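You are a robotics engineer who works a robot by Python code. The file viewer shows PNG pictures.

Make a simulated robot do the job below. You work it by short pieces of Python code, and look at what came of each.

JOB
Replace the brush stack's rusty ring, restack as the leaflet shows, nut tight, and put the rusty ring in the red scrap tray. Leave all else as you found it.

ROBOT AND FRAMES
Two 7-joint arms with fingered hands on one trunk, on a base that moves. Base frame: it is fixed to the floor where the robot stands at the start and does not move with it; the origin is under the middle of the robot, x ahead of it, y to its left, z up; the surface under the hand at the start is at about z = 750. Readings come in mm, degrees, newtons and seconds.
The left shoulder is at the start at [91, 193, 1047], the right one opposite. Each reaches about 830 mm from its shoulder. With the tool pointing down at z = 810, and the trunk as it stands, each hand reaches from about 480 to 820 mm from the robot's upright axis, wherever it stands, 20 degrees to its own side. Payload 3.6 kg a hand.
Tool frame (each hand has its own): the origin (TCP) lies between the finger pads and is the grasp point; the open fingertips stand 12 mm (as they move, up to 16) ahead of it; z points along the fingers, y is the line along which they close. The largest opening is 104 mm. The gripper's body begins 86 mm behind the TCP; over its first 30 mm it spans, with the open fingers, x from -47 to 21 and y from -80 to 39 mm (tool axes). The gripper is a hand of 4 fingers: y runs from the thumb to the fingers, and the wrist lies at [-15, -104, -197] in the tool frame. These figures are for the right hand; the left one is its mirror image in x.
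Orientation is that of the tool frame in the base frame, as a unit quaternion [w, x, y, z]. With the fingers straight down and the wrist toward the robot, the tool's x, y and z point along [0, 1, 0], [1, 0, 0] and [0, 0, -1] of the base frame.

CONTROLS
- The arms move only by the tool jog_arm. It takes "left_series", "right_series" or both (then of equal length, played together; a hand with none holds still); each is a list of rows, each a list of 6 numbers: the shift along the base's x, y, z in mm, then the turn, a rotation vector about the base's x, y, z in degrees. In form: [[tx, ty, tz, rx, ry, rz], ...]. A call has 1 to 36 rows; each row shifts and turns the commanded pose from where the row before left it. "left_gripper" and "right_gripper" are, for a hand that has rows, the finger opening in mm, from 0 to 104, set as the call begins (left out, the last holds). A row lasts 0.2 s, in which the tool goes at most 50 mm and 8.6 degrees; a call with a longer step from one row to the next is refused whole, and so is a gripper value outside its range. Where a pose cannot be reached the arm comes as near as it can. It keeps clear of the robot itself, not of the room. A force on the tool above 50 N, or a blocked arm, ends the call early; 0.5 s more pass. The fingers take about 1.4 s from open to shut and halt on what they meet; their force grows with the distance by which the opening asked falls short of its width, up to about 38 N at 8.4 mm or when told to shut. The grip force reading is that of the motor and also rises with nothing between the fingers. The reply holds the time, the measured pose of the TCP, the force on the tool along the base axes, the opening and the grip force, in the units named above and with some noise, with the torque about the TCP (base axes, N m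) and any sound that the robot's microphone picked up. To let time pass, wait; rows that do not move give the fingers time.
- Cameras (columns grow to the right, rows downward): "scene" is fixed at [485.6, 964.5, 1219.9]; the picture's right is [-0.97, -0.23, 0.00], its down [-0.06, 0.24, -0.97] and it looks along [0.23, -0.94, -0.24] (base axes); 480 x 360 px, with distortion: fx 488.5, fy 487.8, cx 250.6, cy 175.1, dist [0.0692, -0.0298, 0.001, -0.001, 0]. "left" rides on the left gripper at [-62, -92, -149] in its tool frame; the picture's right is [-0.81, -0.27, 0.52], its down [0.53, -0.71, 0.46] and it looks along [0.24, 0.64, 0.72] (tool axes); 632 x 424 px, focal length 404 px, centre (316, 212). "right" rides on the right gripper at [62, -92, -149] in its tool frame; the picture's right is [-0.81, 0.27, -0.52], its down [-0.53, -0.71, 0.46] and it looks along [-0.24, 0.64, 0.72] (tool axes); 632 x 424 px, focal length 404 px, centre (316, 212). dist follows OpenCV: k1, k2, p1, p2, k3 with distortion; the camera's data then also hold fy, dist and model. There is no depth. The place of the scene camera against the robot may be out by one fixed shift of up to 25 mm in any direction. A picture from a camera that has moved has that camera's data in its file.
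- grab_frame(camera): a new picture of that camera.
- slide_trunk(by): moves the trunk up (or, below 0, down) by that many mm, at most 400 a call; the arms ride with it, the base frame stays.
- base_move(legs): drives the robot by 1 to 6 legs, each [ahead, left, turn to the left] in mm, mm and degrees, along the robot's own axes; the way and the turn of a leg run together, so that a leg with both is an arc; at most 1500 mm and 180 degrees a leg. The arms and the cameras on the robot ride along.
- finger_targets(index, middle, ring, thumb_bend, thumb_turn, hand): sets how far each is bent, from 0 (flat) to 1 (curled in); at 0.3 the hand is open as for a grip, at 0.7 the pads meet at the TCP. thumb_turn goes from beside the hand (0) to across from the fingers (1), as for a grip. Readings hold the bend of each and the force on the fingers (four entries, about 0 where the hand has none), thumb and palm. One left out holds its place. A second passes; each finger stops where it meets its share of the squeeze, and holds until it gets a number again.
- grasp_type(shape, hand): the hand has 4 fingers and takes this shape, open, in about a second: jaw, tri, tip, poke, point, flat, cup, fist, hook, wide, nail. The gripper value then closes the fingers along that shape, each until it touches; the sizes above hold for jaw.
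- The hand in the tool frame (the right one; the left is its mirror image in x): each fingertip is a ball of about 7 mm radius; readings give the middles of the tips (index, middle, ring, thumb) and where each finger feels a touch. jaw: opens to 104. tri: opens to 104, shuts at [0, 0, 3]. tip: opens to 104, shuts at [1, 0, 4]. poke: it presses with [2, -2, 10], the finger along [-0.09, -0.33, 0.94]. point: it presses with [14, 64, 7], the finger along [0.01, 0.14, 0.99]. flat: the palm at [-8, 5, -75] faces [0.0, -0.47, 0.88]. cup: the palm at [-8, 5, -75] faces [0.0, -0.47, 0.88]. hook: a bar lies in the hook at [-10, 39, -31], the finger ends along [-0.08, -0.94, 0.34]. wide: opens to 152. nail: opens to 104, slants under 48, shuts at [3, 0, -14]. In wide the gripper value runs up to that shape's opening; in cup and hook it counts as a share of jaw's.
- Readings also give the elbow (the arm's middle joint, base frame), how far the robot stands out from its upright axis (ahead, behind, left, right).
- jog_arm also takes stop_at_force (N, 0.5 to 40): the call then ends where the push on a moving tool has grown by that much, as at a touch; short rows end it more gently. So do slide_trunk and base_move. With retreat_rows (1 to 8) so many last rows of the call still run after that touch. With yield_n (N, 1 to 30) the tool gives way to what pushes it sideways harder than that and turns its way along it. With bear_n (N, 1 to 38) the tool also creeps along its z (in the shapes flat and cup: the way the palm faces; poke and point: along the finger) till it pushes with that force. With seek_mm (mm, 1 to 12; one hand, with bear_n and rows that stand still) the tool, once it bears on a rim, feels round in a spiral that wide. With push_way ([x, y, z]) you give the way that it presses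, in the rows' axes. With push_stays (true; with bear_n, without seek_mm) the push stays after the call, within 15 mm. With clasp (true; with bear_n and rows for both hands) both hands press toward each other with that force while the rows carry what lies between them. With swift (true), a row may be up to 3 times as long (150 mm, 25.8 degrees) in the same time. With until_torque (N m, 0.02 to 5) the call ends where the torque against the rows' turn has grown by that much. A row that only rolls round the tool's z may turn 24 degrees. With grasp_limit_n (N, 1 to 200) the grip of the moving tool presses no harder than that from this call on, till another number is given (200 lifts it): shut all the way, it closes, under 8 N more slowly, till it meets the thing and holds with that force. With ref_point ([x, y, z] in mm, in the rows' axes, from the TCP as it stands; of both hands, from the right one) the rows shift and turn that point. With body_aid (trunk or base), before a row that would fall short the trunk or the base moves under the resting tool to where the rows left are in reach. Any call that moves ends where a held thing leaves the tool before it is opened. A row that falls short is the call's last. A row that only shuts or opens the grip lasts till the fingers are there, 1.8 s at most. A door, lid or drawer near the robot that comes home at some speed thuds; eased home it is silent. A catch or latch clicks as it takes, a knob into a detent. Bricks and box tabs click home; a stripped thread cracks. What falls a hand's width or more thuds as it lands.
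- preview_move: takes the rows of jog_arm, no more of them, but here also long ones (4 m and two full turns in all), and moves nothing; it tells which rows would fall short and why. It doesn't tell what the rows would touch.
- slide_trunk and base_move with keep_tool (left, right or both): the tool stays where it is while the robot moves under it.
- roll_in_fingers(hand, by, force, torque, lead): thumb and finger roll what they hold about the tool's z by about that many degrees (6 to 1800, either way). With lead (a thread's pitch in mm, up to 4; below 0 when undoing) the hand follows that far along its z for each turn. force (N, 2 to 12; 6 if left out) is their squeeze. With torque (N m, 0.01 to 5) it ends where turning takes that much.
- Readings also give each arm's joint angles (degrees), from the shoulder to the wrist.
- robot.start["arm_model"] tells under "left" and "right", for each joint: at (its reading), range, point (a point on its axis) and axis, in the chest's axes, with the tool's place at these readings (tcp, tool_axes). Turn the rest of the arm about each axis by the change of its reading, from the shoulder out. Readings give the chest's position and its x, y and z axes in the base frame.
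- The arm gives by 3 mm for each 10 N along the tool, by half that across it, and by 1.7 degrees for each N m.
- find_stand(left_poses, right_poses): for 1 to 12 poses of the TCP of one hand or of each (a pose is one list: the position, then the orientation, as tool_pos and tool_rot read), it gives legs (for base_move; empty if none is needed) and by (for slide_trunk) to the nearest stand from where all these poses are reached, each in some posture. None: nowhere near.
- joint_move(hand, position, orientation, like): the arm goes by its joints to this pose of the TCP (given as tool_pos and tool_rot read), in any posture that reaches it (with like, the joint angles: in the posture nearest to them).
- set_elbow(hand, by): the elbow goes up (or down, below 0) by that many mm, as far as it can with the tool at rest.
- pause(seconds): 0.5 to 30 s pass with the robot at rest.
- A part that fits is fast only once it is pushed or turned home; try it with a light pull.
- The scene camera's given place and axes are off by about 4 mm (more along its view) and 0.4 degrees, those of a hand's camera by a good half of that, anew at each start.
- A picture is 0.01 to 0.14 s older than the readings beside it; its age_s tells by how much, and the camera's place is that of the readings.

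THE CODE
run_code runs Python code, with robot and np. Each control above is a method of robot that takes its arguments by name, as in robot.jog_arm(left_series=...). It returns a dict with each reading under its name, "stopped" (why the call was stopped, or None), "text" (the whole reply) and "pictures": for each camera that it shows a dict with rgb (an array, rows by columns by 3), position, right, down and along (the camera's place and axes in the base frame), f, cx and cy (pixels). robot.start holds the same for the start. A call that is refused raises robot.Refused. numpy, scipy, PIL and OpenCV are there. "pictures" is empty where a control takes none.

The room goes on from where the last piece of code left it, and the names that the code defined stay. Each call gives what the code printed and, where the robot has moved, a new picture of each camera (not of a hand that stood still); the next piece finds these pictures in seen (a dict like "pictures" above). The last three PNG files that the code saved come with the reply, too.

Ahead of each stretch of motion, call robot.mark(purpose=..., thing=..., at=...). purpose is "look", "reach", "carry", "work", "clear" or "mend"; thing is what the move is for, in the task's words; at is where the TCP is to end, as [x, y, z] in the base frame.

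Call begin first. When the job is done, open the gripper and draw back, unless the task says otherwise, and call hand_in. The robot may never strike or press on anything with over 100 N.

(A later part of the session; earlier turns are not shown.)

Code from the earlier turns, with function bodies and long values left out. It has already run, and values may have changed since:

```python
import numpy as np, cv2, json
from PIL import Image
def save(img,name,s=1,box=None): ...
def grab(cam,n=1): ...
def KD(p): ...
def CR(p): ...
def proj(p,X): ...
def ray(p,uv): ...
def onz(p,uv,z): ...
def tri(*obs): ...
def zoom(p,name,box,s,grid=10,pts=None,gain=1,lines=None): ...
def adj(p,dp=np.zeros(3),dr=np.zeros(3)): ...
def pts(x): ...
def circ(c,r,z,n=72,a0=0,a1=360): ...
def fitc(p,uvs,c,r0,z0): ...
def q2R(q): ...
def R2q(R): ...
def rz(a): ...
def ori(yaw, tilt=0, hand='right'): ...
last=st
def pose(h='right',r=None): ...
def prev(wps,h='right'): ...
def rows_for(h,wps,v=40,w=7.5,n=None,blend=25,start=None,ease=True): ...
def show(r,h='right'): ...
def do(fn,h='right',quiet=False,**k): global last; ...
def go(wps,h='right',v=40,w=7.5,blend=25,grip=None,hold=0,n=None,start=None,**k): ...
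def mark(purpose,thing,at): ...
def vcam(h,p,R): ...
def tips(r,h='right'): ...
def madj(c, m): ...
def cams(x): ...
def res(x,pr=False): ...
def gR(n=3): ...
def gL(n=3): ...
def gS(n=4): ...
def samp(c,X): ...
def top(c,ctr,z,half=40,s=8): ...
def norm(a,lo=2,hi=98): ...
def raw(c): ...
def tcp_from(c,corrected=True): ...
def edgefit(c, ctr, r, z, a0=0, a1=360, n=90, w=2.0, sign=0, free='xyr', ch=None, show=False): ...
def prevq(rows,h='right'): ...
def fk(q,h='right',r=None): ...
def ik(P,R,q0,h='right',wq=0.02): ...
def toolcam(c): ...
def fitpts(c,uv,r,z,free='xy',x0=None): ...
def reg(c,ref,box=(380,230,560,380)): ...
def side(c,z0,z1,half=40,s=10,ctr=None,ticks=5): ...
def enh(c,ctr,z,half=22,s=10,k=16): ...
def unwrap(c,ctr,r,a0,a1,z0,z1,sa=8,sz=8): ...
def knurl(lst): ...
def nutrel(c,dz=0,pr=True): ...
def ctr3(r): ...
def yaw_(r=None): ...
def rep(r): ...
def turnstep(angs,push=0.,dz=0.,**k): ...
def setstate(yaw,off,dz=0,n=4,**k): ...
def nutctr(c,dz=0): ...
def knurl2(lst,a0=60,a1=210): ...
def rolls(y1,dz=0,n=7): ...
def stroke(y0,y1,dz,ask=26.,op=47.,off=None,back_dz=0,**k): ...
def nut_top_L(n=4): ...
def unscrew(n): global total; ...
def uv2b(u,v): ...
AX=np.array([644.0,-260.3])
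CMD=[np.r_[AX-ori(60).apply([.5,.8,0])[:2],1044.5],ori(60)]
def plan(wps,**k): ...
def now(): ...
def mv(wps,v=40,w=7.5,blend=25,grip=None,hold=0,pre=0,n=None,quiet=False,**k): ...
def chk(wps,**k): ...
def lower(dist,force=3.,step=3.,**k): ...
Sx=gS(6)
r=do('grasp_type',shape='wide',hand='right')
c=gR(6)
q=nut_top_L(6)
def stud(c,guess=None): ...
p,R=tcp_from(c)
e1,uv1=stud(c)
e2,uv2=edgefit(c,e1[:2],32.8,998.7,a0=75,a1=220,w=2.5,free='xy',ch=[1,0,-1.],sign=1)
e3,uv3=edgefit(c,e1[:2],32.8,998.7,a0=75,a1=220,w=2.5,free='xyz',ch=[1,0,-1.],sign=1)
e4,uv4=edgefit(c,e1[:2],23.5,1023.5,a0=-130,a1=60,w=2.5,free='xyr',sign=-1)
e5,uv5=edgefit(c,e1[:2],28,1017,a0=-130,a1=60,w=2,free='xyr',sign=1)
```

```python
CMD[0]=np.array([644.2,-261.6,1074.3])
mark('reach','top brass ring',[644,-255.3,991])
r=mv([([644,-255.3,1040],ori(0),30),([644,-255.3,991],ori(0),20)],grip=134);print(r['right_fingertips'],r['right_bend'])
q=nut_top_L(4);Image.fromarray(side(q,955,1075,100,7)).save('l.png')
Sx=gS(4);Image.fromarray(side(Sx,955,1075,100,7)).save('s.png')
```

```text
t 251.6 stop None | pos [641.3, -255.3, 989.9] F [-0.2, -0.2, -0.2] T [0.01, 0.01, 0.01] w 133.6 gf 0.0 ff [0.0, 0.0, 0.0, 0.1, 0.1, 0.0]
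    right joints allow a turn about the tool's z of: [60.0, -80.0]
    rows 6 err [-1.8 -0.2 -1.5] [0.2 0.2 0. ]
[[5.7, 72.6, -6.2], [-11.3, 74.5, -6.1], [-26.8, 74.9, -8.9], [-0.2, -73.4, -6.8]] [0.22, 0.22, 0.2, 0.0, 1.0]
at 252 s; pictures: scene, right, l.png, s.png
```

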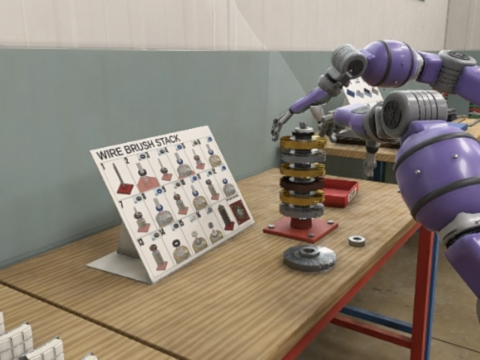

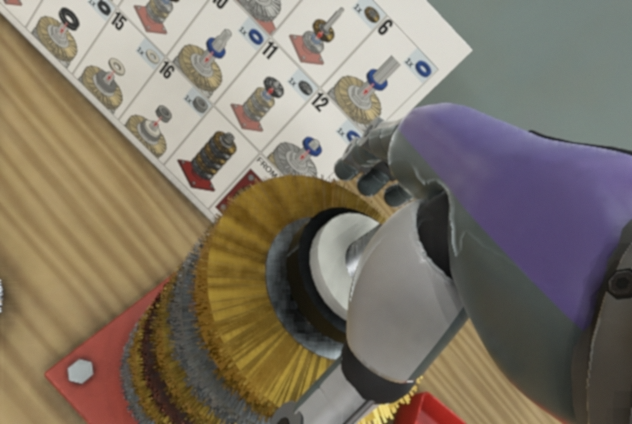

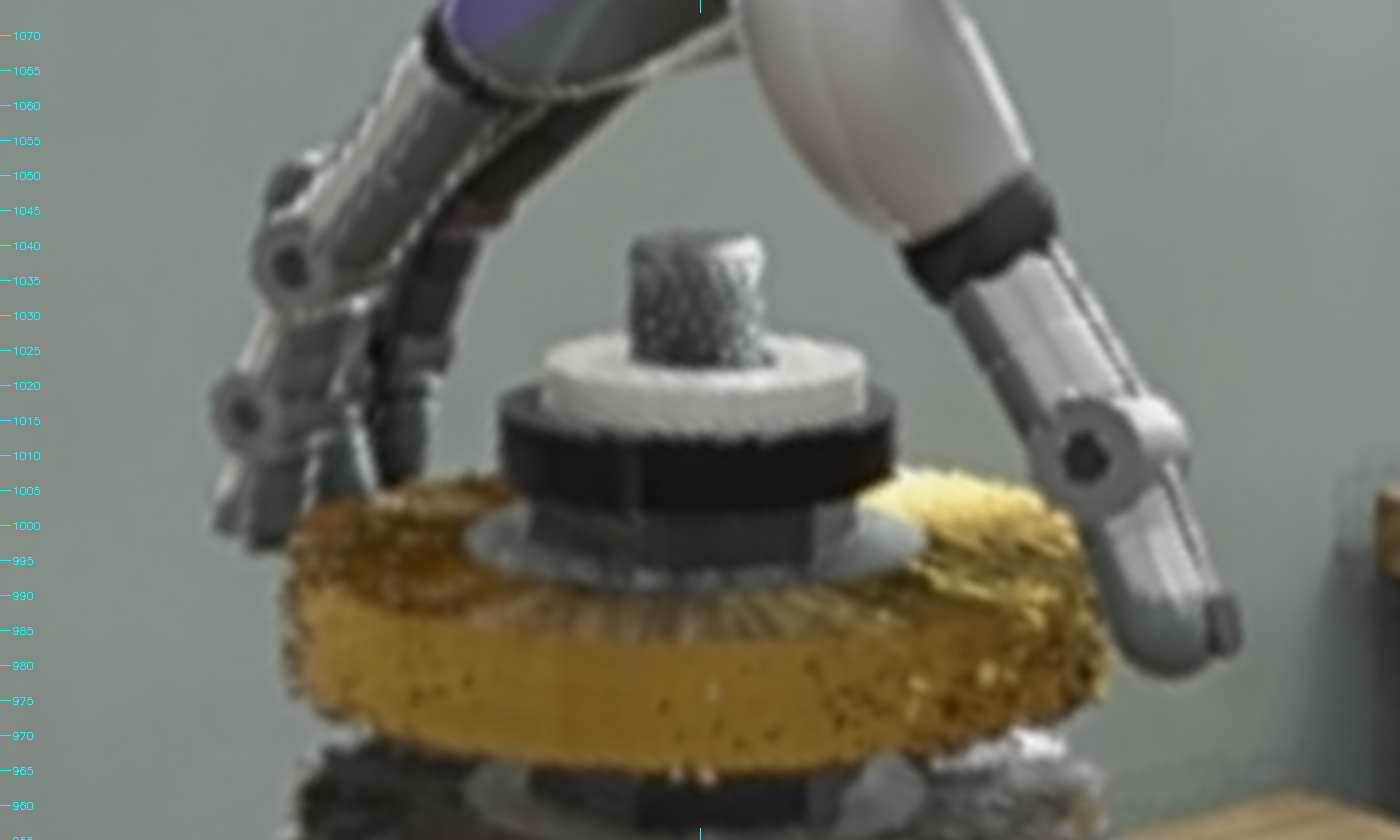

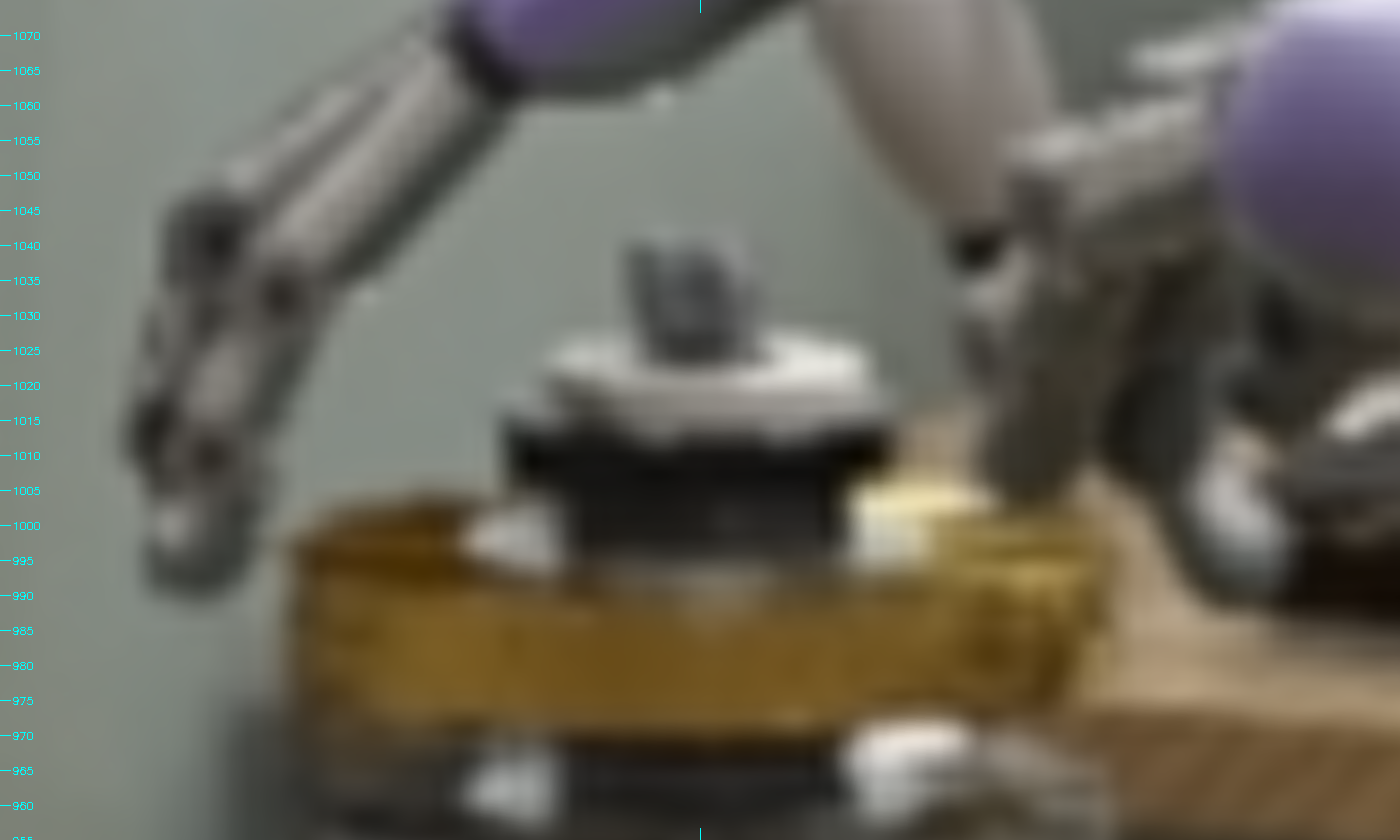

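```python
c=gR(4);p,R=tcp_from(c)
e2,uv2=edgefit(c,AX,32.8,998.7,a0=80,a1=200,w=3.5,free='xy',ch=[1,0,-1.],sign=1);print(p,e2,R.inv().apply(e2[:3]-p))
d=np.r_[e2[:2]-p[:2]+[0,5.],3.0];print(d)
mark('work','top brass ring',CMD[0]+d)
CMD[0]=now()[0]
r=mv([(CMD[0]+d,CMD[1])],v=10)
R6pre=gR(6)
r=do('jog_arm',right_series=[[0]*6]*6,right_gripper=95.,grasp_limit_n=25);print(r['right_fingertips'],r.get('right_touch'),r['right_bend'])
R6g=gR(6);L6g=nut_top_L(4);Image.fromarray(side(L6g,955,1075,100,7)).save('l.png')
```

```text
[ 643.095 -255.707  989.017] [ 643.51  -259.538  998.7     32.8      0.094] [-3.79   0.372 -9.701]
[0.415 1.169 3.   ]
t 252.2 stop None | pos [641.8, -255.5, 992.5] F [-0.3, 0.2, -0.3] T [0.05, 0.01, 0.05] w 133.7 gf 0.0 ff [0.0, 0.0, 0.1, 0.1, 0.0, 0.1]
    right joints allow a turn about the tool's z of: [60.0, -70.0]
    rows 1 err [ 0.  -0.7  0.2] [0.2 0.2 0. ]
t 254.5 stop None | pos [647.1, -255.0, 997.8] F [9.2, -0.6, 9.6] T [-0.03, 0.05, -0.06] w 97.3 gf 5.6 ff [11.1, 6.9, 0.4, 0.0, 9.6, 0.1]
    right joints allow a turn about the tool's z of: [60.0, -70.0]
[[5.3, 57.3, 2.6], [-10.8, 57.3, 2.7], [-27.8, 56.2, -0.1], [-1.3, -60.5, 1.4]] [[5.7, 57.1, 1.1], [-11.1, 55.9, 3.0], [-25.7, 53.7, 0.1], [-0.1, -58.1, 0.3]] [0.33, 0.32, 0.32, 0.3, 0.97]
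at 255 s; pictures: scene, right, l.png
```

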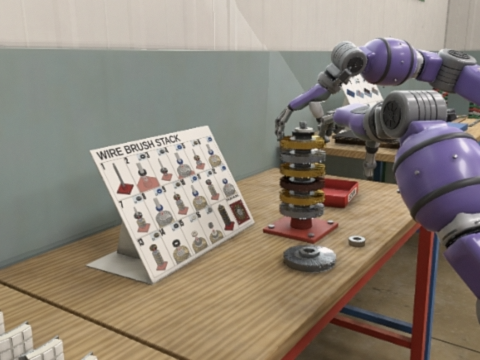

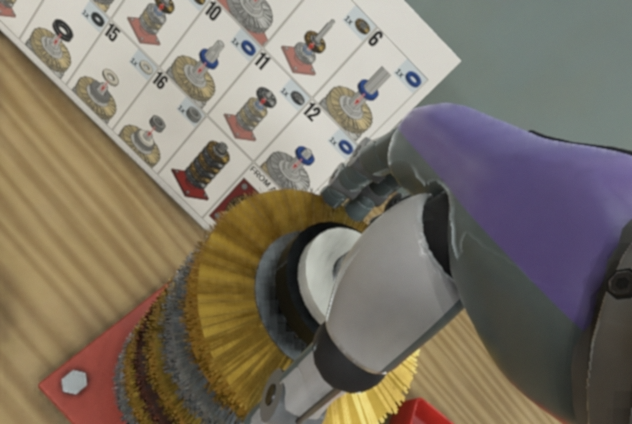

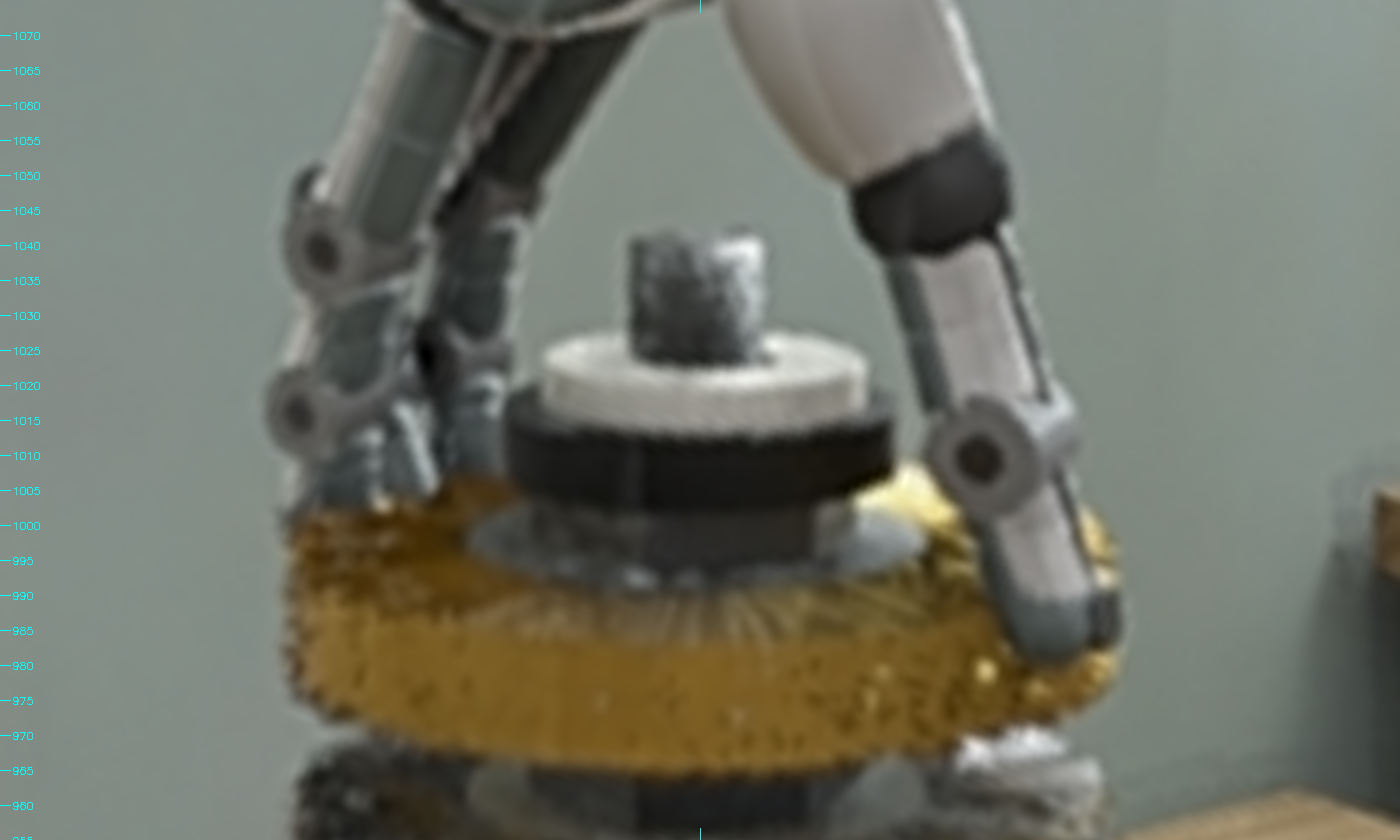

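```python
c=R6g;p,R=tcp_from(c)
e2,uv2=edgefit(c,AX,32.8,998.7,a0=80,a1=190,w=3.5,free='xy',ch=[1,0,-1.],sign=1);print(p,e2,R.inv().apply(e2[:3]-p))
T=p+R.apply(np.array(last['right_fingertips']));print(np.c_[np.hypot(*(T[:,:2]-e2[:2]).T),T[:,2]])
T=p+R.apply(np.array(last['right_touch']));print(np.c_[np.hypot(*(T[:,:2]-e2[:2]).T),T[:,2]])
zoom(c,'r.png',(180,150,420,424),4,grid=0,pts=uv2,lines=[proj(c,circ(e2,57.5,998))])
Sx=gS(6);Image.fromarray(side(Sx,955,1075,100,7)).save('s.png');print(last['text'])
```

```text
[ 646.892 -255.426  999.164] [ 644.557 -259.989  998.7     32.8      0.105] [-4.576 -2.313  0.431]
[[ 60.443 997.097]
 [ 59.955 996.953]
 [ 62.948 999.698]
 [ 58.268 997.214]]
[[ 60.299 998.596]
 [ 58.598 996.64 ]
 [ 59.86  999.481]
 [ 55.965 998.338]]
clock: 254.5
left_tool_pos: [515.4, 51.3, 1029.2]
left_tool_rot: [0.324, 0.888, 0.328, -0.002]
left_force: [0.9, 0.8, 0.5]
left_mean force: [-0.03, 0.02, -0.04]
left_ft_torque: [0.02, 0.04, 0.01]
left_grip_width: 103.8
left_gripper_force: 0.1
left_shape: jaw
left_bend: [0.3, 0.3, 0.3, 0.3, 0.97]
left_finger forces: [0.0, 0.1, 0.0, 0.0, 0.0, 0.0]
left_fingertips: [[-6.2, 58.4, 3.2], [11.0, 59.2, 4.8], [27.9, 60.3, -0.1], [1.0, -59.3, 2.6]]
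left_joint angles: [88.0, 43.1, -24.1, 121.5, 80.4, -61.4, 14.7]
left_elbow: [294.4, 398.2, 921.4]
right_tool_pos: [647.1, -255.0, 997.8]
right_tool_rot: [0.002, 0.709, 0.705, 0.004]
right_force: [9.2, -0.6, 9.6]
right_mean force: [4.86, -1.11, 4.84]
right_ft_torque: [-0.03, 0.05, -0.06]
right_grip_width: 97.3
right_gripper_force: 5.6
right_shape: wide
right_bend: [0.33, 0.32, 0.32, 0.3, 0.97]
right_finger forces: [11.1, 6.9, 0.4, 0.0, 9.6, 0.1]
right_fingertips: [[5.3, 57.3, 2.6], [-10.8, 57.3, 2.7], [-27.8, 56.2, -0.1], [-1.3, -60.5, 1.4]]
right_touch: [[5.7, 57.1, 1.1], [-11.1, 55.9, 3.0], [-25.7, 53.7, 0.1], [-0.1, -58.1, 0.3]]
right_joint angles: [-21.2, 131.6, 67.5, 85.9, 88.8, -64.3, 38.7]
right_elbow: [290.0, -408.3, 1159.2]
right joints allow a turn about the tool's z of: [60.0, -70.0]
trunk travel left (down, up): [-273.0, 263.0]
robot x, y, heading: [2.0, 3.3, -0.1]
stands out: [723.0, 288.0, 475.0, 482.0]
chest position: [75.7, 0.0, 1056.1]
chest axes: [[0.8126, 0.0001, -0.5828], [-0.0001, 1.0, 0.0], [0.5828, 0.0001, 0.8126]]
at 255 s; pictures: r.png, s.png
```

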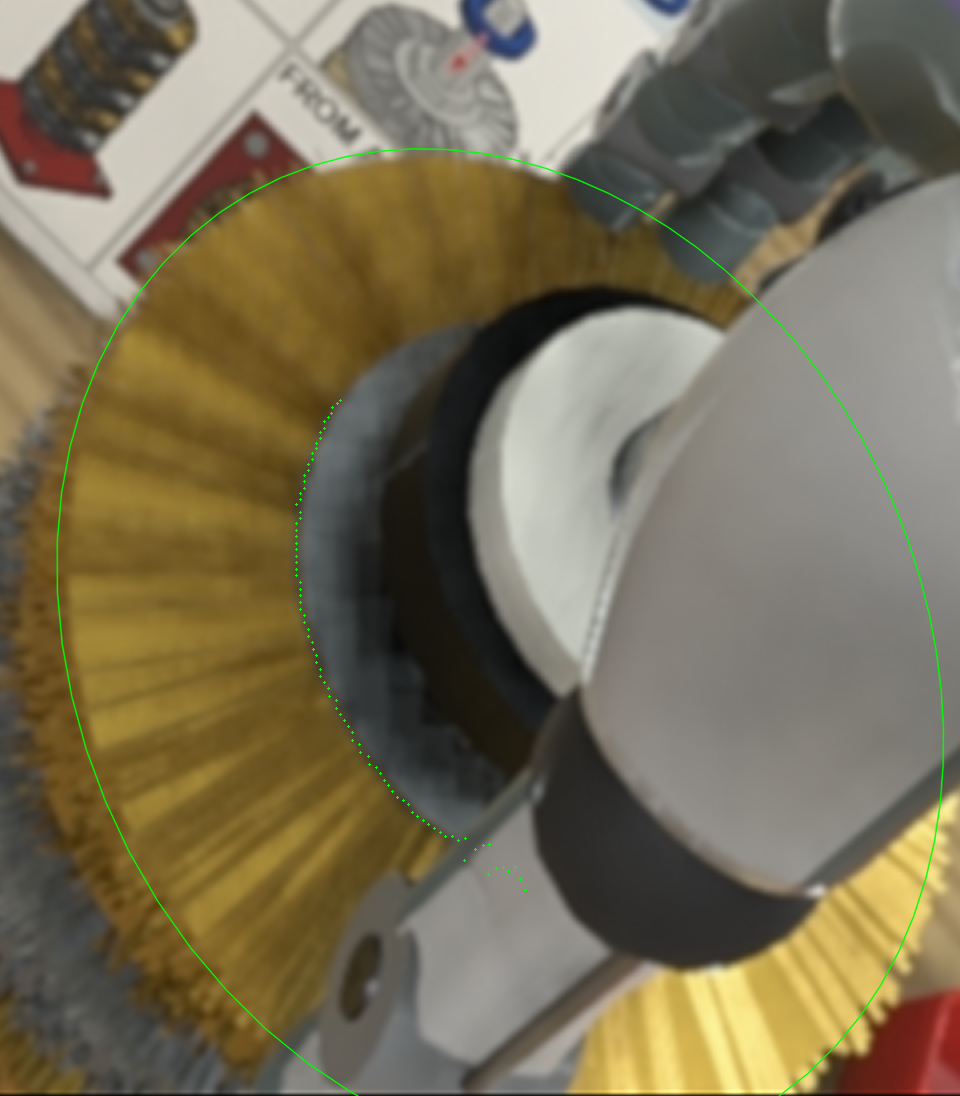

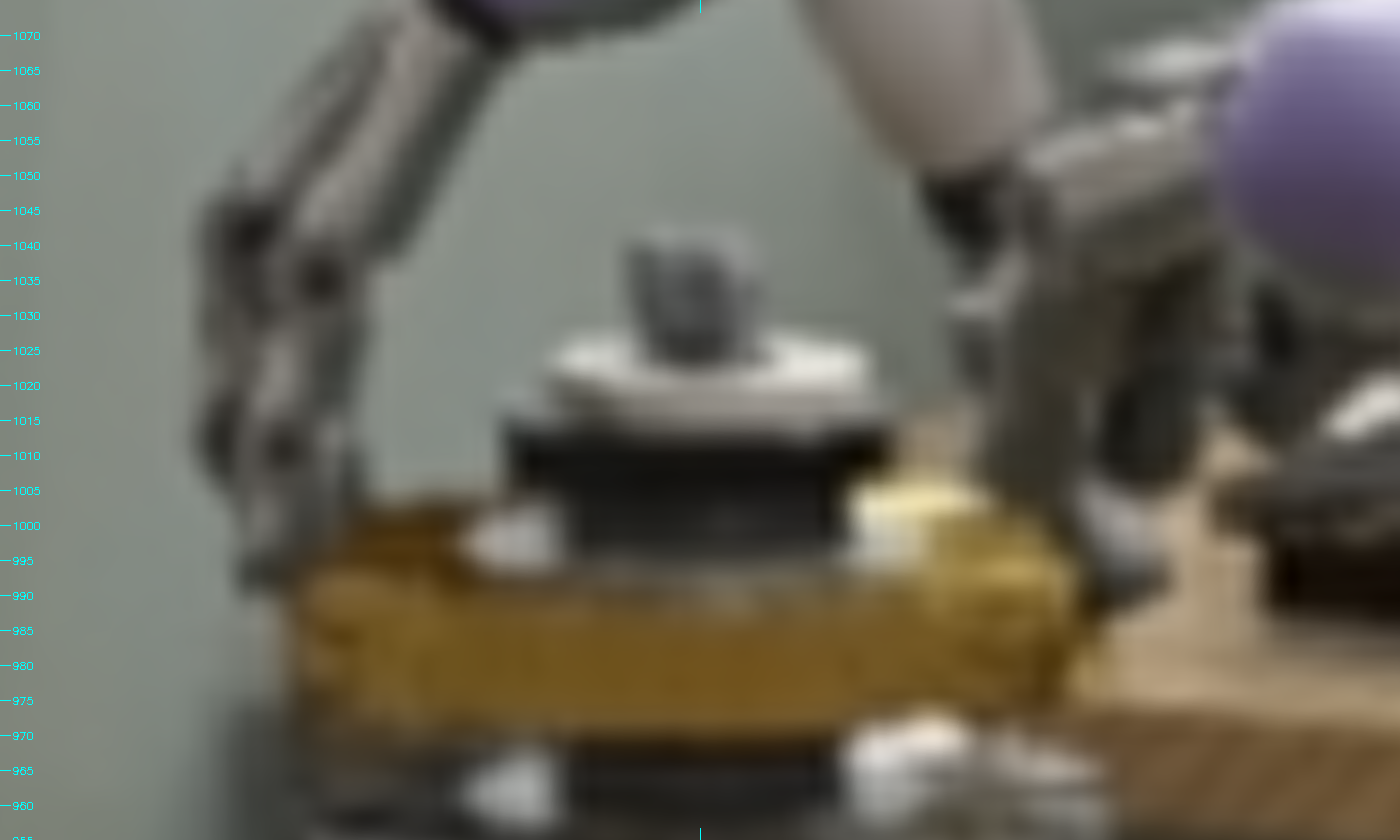

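```python
mark('mend','top brass ring',CMD[0]+[0,0,-7])
r=mv([(CMD[0]+[0,0,-7],CMD[1])],v=4,grip=130,pre=2);print(r['right_fingertips'])
c=gR(4);p,R=tcp_from(c)
e2,uv2=edgefit(c,AX,32.8,998.7,a0=80,a1=190,w=3.5,free='xy',ch=[1,0,-1.],sign=1);print(p,e2,R.inv().apply(e2[:3]-p))
def tipsrel(ctr):
    p,R=now();T=p+R.apply(np.array(last['right_fingertips']));print('tips r,z',np.c_[np.hypot(*(T[:,:2]-ctr[:2]).T),T[:,2]].round(1).tolist())
mark('work','top brass ring',CMD[0]+[0,0,3])
r=mv([(CMD[0]+[0,0,3],CMD[1])],n=4,grip=60,pre=1,hold=4,grasp_limit_n=20);print(r['right_fingertips'],r.get('right_touch'),r['right_bend']);tipsrel(e2)
R6g=gR(6);L6g=nut_top_L(4);Image.fromarray(side(L6g,955,1075,100,7)).save('l.png')
```

```text
t 258.3 stop None | pos [643.3, -252.8, 986.1] F [0.7, 0.1, -0.1] T [-0.01, 0.0, 0.01] w 131.2 gf 0.1 ff [0.0, 0.0, 0.0, 0.0, 0.0, 0.1]
    right joints allow a turn about the tool's z of: [60.0, -80.0]
    rows 6 err [1.3 0.8 0.6] [ 0.2  0.2 -0.2]
[[5.9, 70.7, -6.0], [-10.3, 72.6, -3.8], [-27.0, 72.5, -8.9], [0.2, -73.3, -6.0]]
[ 644.588 -254.283  986.055] [ 644.322 -260.614  998.7     32.8      0.097] [ -6.314  -0.26  -12.653]
t 261.2 stop None | pos [644.9, -253.3, 991.6] F [5.8, -3.8, 8.4] T [0.05, 0.16, -0.06] w 104.3 gf 20.1 ff [16.1, 10.0, 2.3, 0.0, 22.7, 0.1]
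    right joints allow a turn about the tool's z of: [60.0, -70.0]
    rows 9 err [3.  0.6 3.8] [ 0.1  0.1 -0.6]
[[4.9, 58.6, 1.9], [-11.3, 58.3, 2.6], [-27.8, 55.3, 0.8], [-1.0, -61.0, 1.7]] [[4.5, 56.9, -4.8], [-10.8, 57.0, 3.0], [-26.8, 54.0, 1.0], [0.1, -56.6, -4.9]] [0.32, 0.31, 0.33, 0.3, 0.97]
tips r,z [[61.0, 990.3], [59.7, 989.5], [60.3, 991.3], [60.1, 990.6]]
at 261 s; pictures: scene, right, l.png
```

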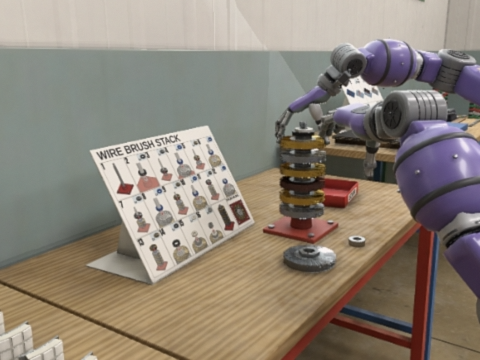

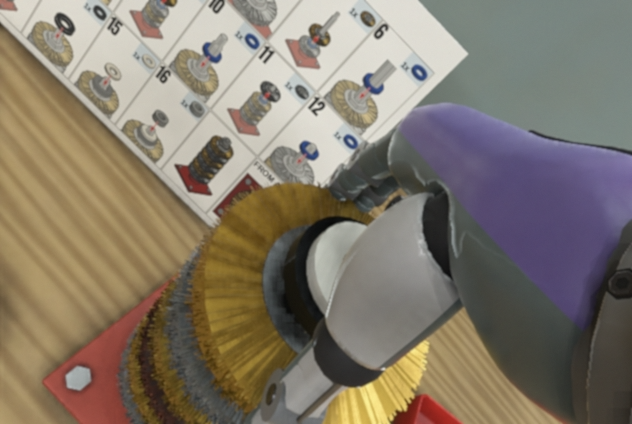

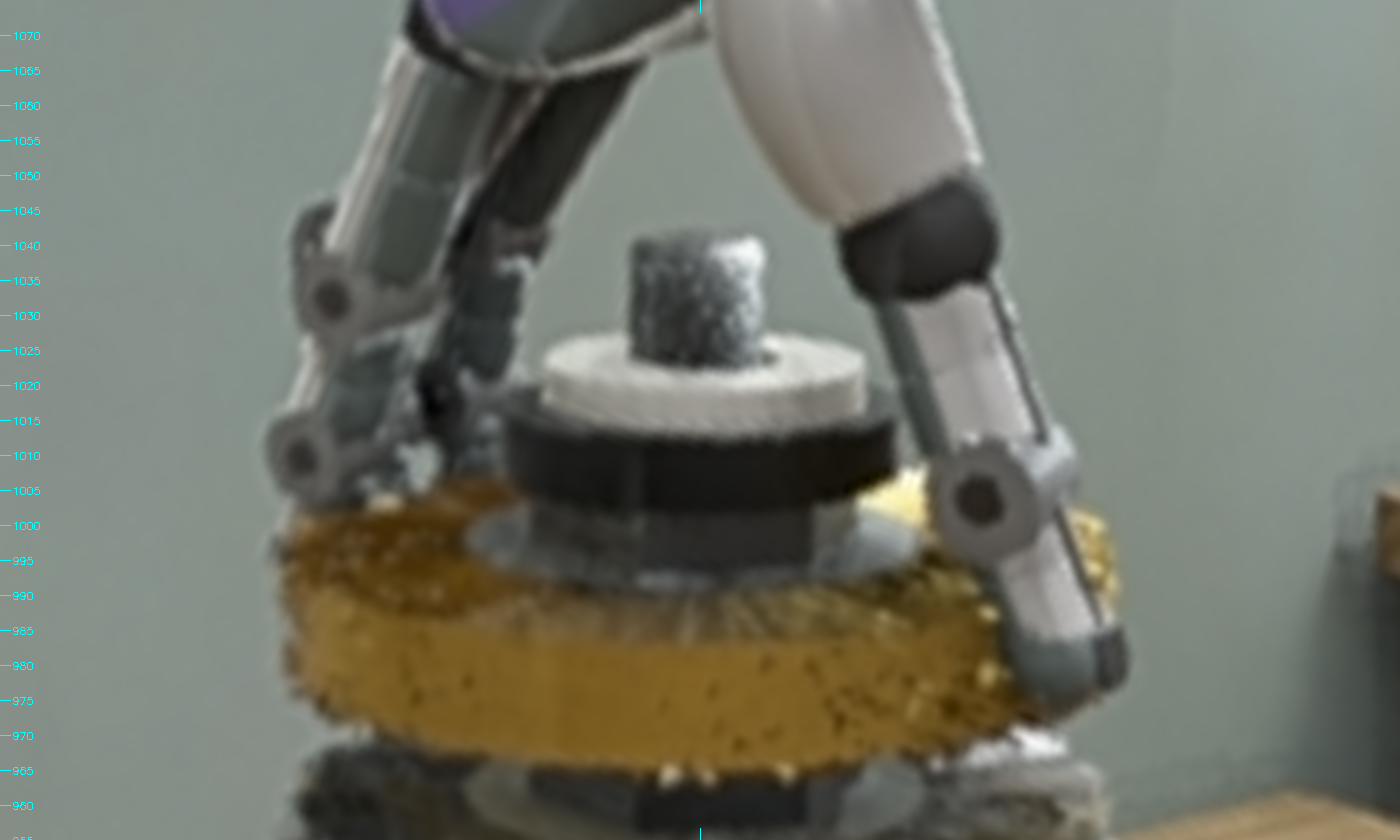

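```python
mark('carry','top brass ring',CMD[0]+[0,0,16])
r=mv([(CMD[0]+[1.5,-0.5,16],CMD[1])],v=4);print(r['right_fingertips'],r.get('right_touch'));tipsrel(e2)
q=nut_top_L(4);Image.fromarray(side(q,955,1075,100,7)).save('l.png')
```

```text
t 262.7 stop None | pos [646.5, -255.7, 996.7] F [6.7, -1.6, -7.7] T [0.06, 0.35, -0.09] w 104.0 gf 20.0 ff [14.3, 9.2, 1.5, 0.0, 18.6, 0.0]
    right joints allow a turn about the tool's z of: [50.0, -70.0]
    rows 7 err [ 2.8 -0.9 -7.3] [ 0.1  1.1 -0.5]
[[5.1, 56.0, 3.3], [-10.5, 57.0, 4.2], [-29.0, 54.2, 0.9], [1.5, -61.5, 1.5]] [[5.1, 55.1, -3.2], [-10.6, 56.3, 3.7], [-26.9, 51.2, 0.8], [1.3, -57.6, 1.4]]
tips r,z [[59.3, 992.8], [59.7, 991.9], [61.6, 995.2], [59.3, 996.8]]
at 263 s; pictures: scene, right, l.png
```

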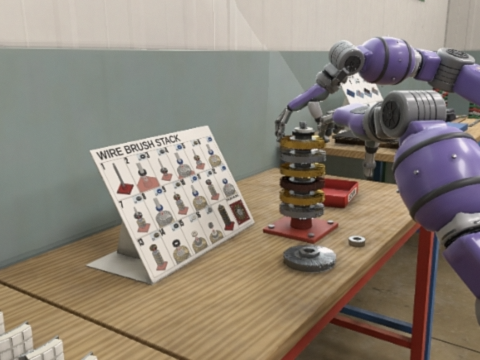

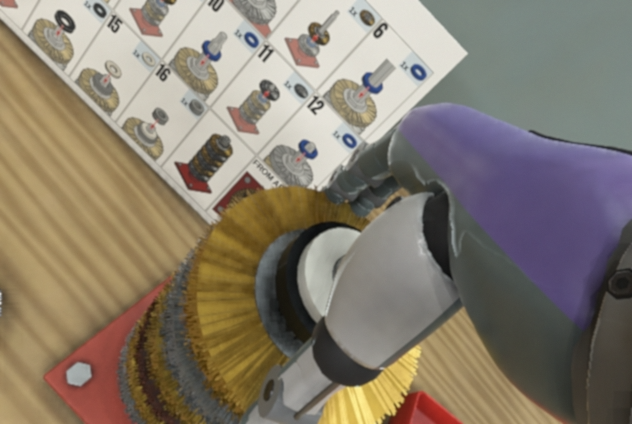

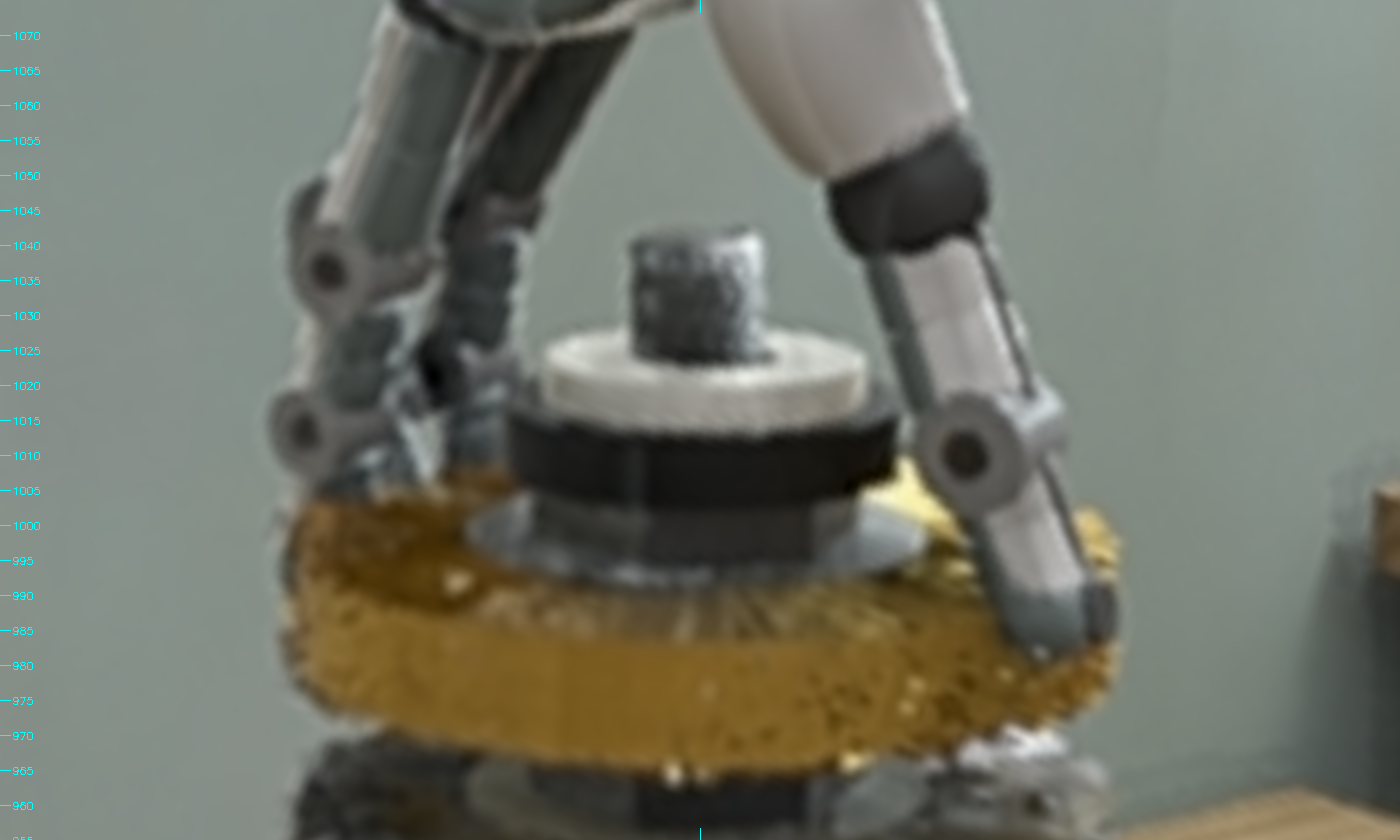

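```python
mark('mend','top brass ring',np.r_[AX,1070])
r=mv([(CMD[0]+[0,0,-9],CMD[1])],v=5,quiet=True)
r=mv([(CMD[0]+[0,0,35],ori(0),20),(np.r_[AX+[-1.5,-1],1066],ori(0),25)],grip=132,pre=2)
r=do('grasp_type',shape='tri',hand='right');print(r['right_fingertips'])
c=gR(6);p,R=tcp_from(c);e1,uv1=stud(c)
e5,uv5=edgefit(c,e1[:2],28.3,1017,a0=-110,a1=60,w=2,free='xy',sign=1)
print(p,e1,e5,sep='\n')
zoom(c,'r.png',(180,240,330,395),6,grid=0,pts=np.vstack([uv1,uv5]))
```

```text
t 267.8 stop None | pos [644.4, -260.1, 1066.2] F [0.6, 0.0, 1.0] T [-0.01, 0.0, 0.0] w 132.5 gf 0.2 ff [0.1, 0.0, 0.1, 0.0, 0.0, 0.0]
    right joints allow a turn about the tool's z of: [50.0, -60.0]
    rows 8 err [ 2.5  1.3 -0.1] [-0.1  0.4 -0.2]
t 268.7 stop None | pos [644.4, -260.0, 1065.9] F [-0.1, -1.0, 0.1] T [-0.02, -0.02, 0.05] w 103.1 gf 0.1 ff [0.0, 0.0, 0.1, 0.1, 0.0, 0.0]
[[8.1, 58.4, 3.3], [-8.1, 60.4, 4.1], [-25.3, -7.6, -51.0], [-0.7, -60.0, 1.1]]
[ 645.653 -259.784 1065.215]
[ 644.86  -259.333 1040.       8.25     0.095]
[ 644.884 -260.037 1017.      28.3      0.17 ]
at 269 s; pictures: scene, right, r.png
```

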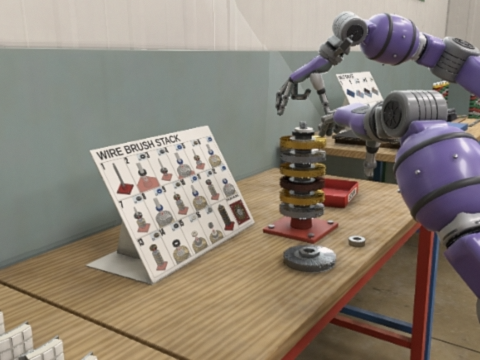

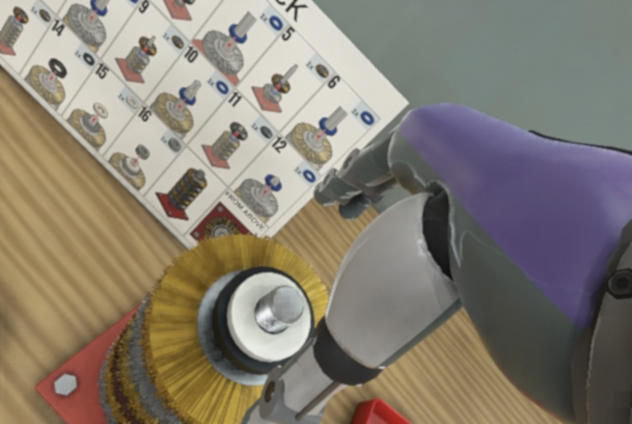

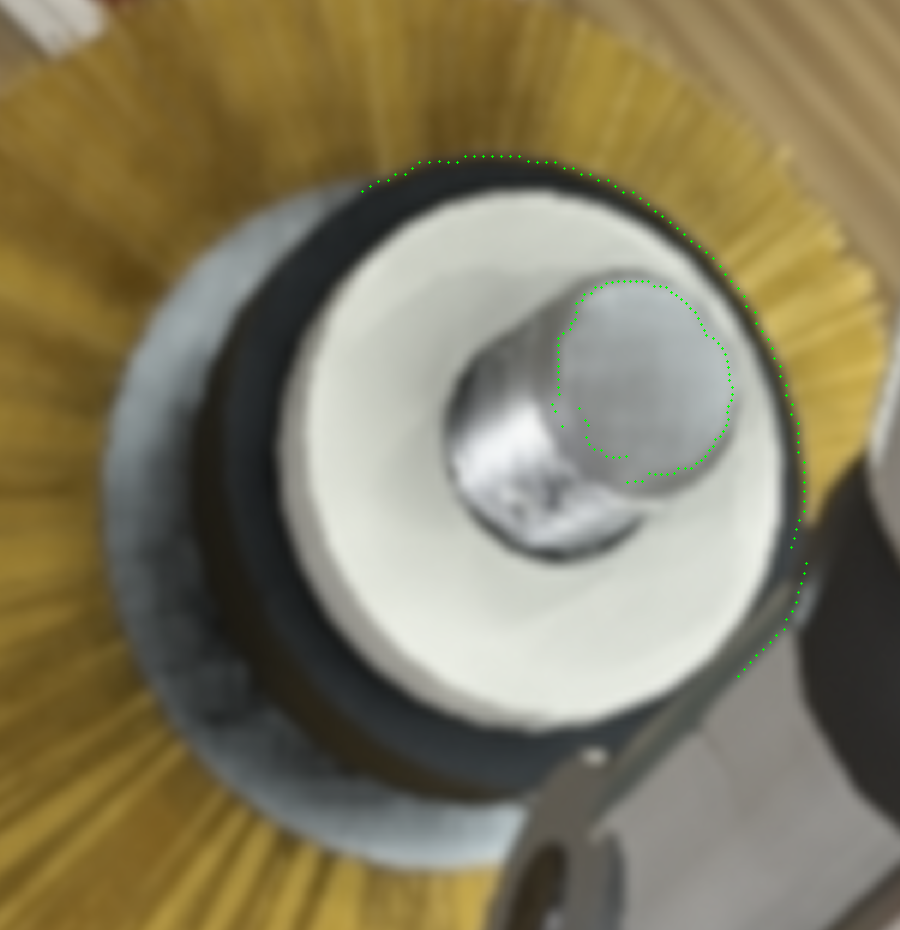

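```python
pn,Rn_=now();CMD[0]=pn
tg=np.r_[pn[:2]+(e5[:2]-p[:2])-[0.5,0],1016.3]
mark('reach','black collar',tg)
r=mv([(tg+[0,0,22],ori(0),20),(tg,ori(0),12)],grip=72);print(r['right_fingertips']);tipsrel(AX)
q=nut_top_L(4);Image.fromarray(side(q,990,1060,60,11)).save('l.png')
Sx=gS(6);Image.fromarray(side(Sx,990,1060,60,11)).save('s.png')
```

```text
t 270.3 stop None | pos [642.7, -261.0, 1015.8] F [-0.5, 0.5, 0.4] T [-0.02, 0.04, 0.03] w 73.5 gf 0.0 ff [0.0, 0.0, 0.0, 0.0, 0.0, 0.0]
    right joints allow a turn about the tool's z of: [50.0, -70.0]
    rows 6 err [-0.6 -0.8  0.2] [-0.1  0.4 -0.3]
[[9.4, 43.3, 3.5], [-9.1, 43.1, 3.4], [-24.8, -5.9, -56.1], [-0.3, -43.1, 2.8]]
tips r,z [[43.3, 1012.7], [43.3, 1012.9], [26.2, 1072.7], [44.0, 1014.0]]
at 270 s; pictures: scene, right, l.png, s.png
```

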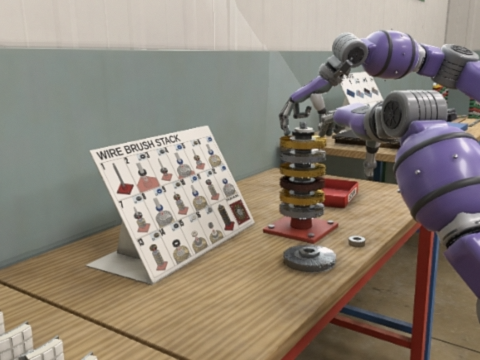

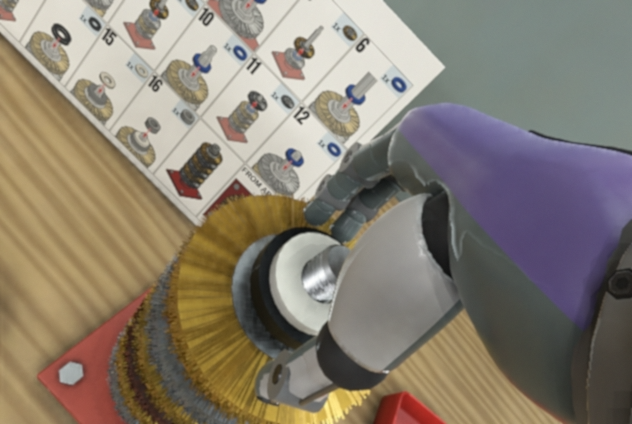

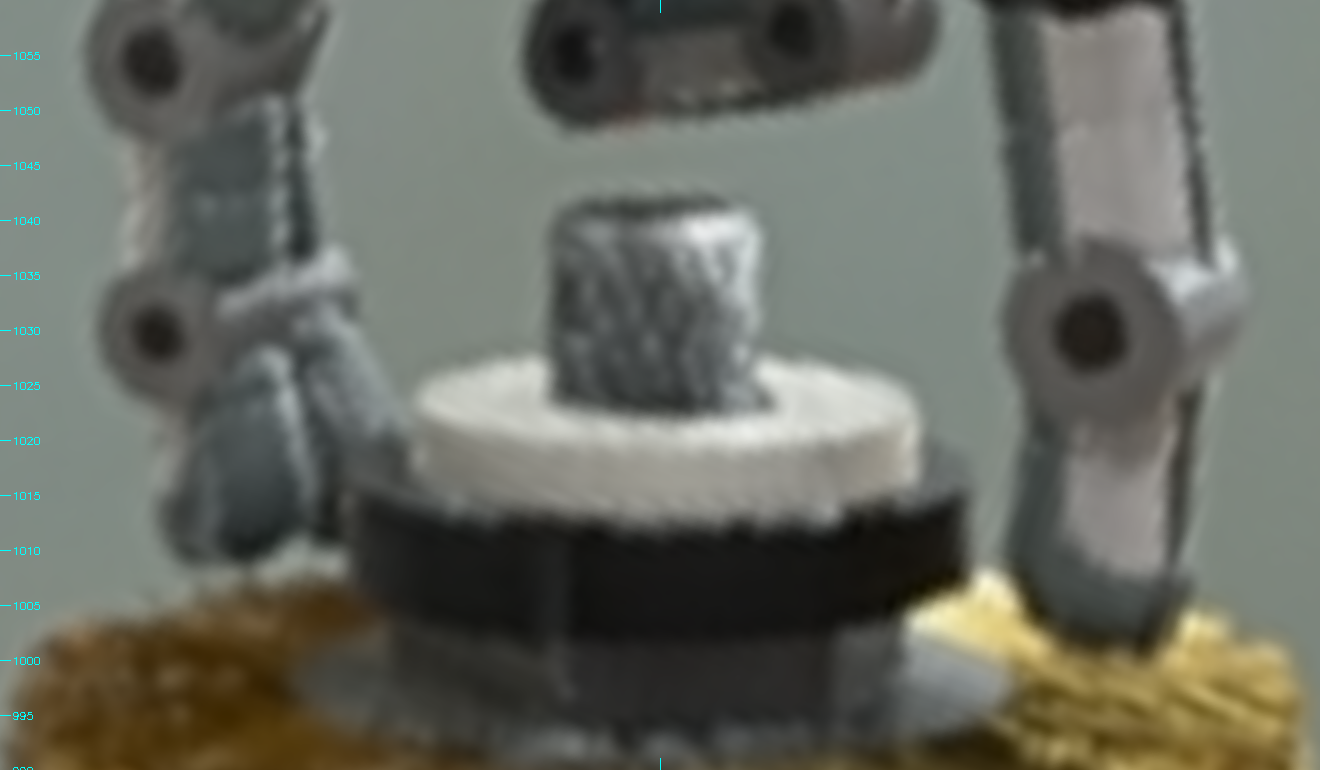

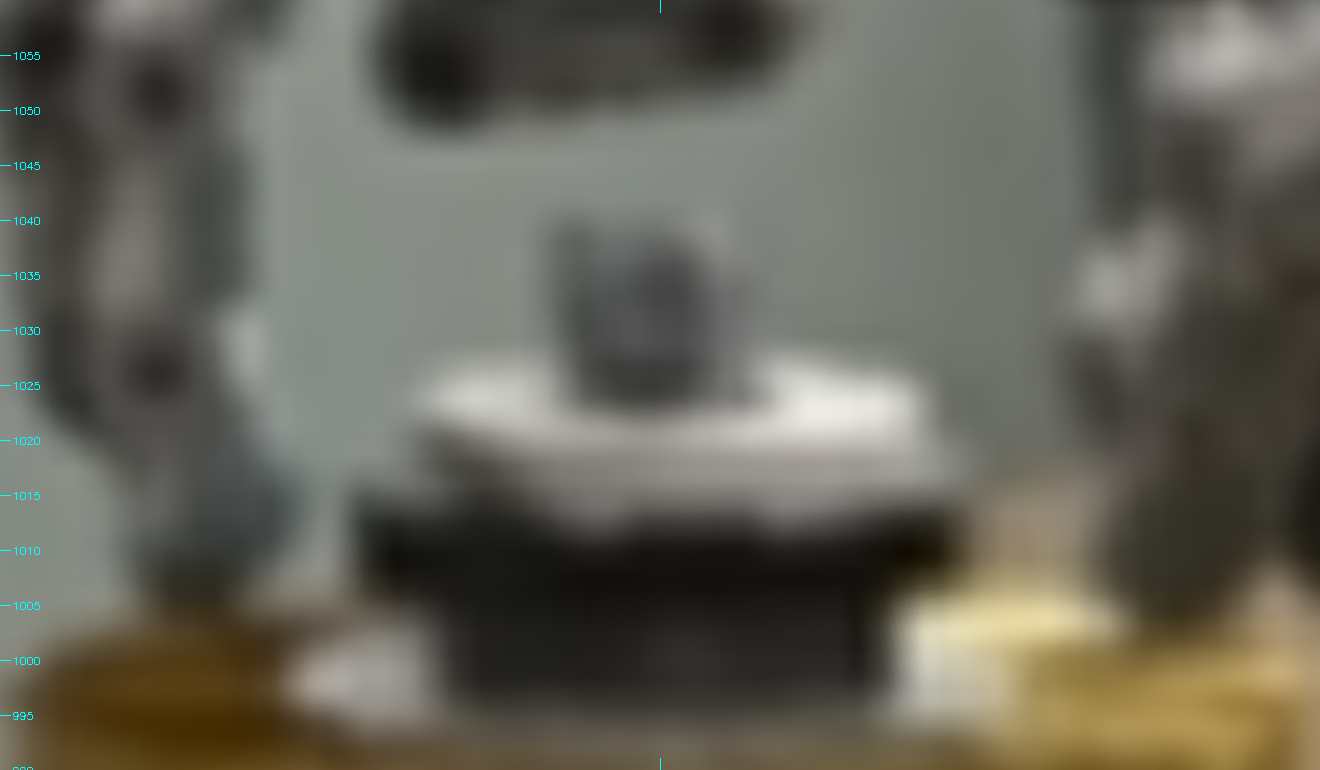

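```python
mark('carry','black collar and washer',CMD[0]+[0,0,45])
r=do('jog_arm',right_series=[[0]*6]*3,right_gripper=20.,grasp_limit_n=12);print(r['right_fingertips'],r.get('right_touch'))
COLg=gR(6);COLP=(CMD[0].copy(),CMD[1])
r=mv([(CMD[0]+[0,0,14],ori(0),5),(CMD[0]+[0,0,44],ori(0),10)]);print(r['right_fingertips'])
COLup=gR(6)
q=nut_top_L(4);Image.fromarray(side(q,990,1085,60,9)).save('l.png')
Image.fromarray(np.hstack([zoom(c_,'r.png',(215,200,365,380),5,grid=0) for c_ in (COLg,COLup)])).save('r.png')
```

```text
t 272.0 stop None | pos [643.4, -260.1, 1017.4] F [2.0, -0.2, 0.0] T [-0.03, 0.01, -0.01] w 49.0 gf 12.4 ff [6.5, 7.2, 0.0, 0.0, 10.7, 0.0]
    right joints allow a turn about the tool's z of: [50.0, -70.0]
[[8.3, 33.4, 3.4], [-9.4, 32.8, 4.5], [-24.3, -6.7, -64.6], [-1.0, -33.0, 2.7]] [[8.0, 28.0, 4.2], [-7.0, 28.8, 4.0], None, [0.8, -26.6, 3.0]]
t 274.1 stop None | pos [642.9, -259.7, 1061.8] F [-0.1, 0.0, -1.2] T [-0.01, -0.02, -0.01] w 48.2 gf 11.7 ff [5.6, 6.2, 0.1, 0.0, 11.8, 0.1]
    right joints allow a turn about the tool's z of: [50.0, -60.0]
    rows 8 err [-1.9  0.3  1.4] [ 0.1  0.4 -0.2]
[[9.0, 32.0, 3.8], [-9.4, 32.0, 3.6], [-25.2, -5.5, -65.7], [1.4, -33.4, 3.3]]
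at 274 s; pictures: scene, right, l.png, r.png
```

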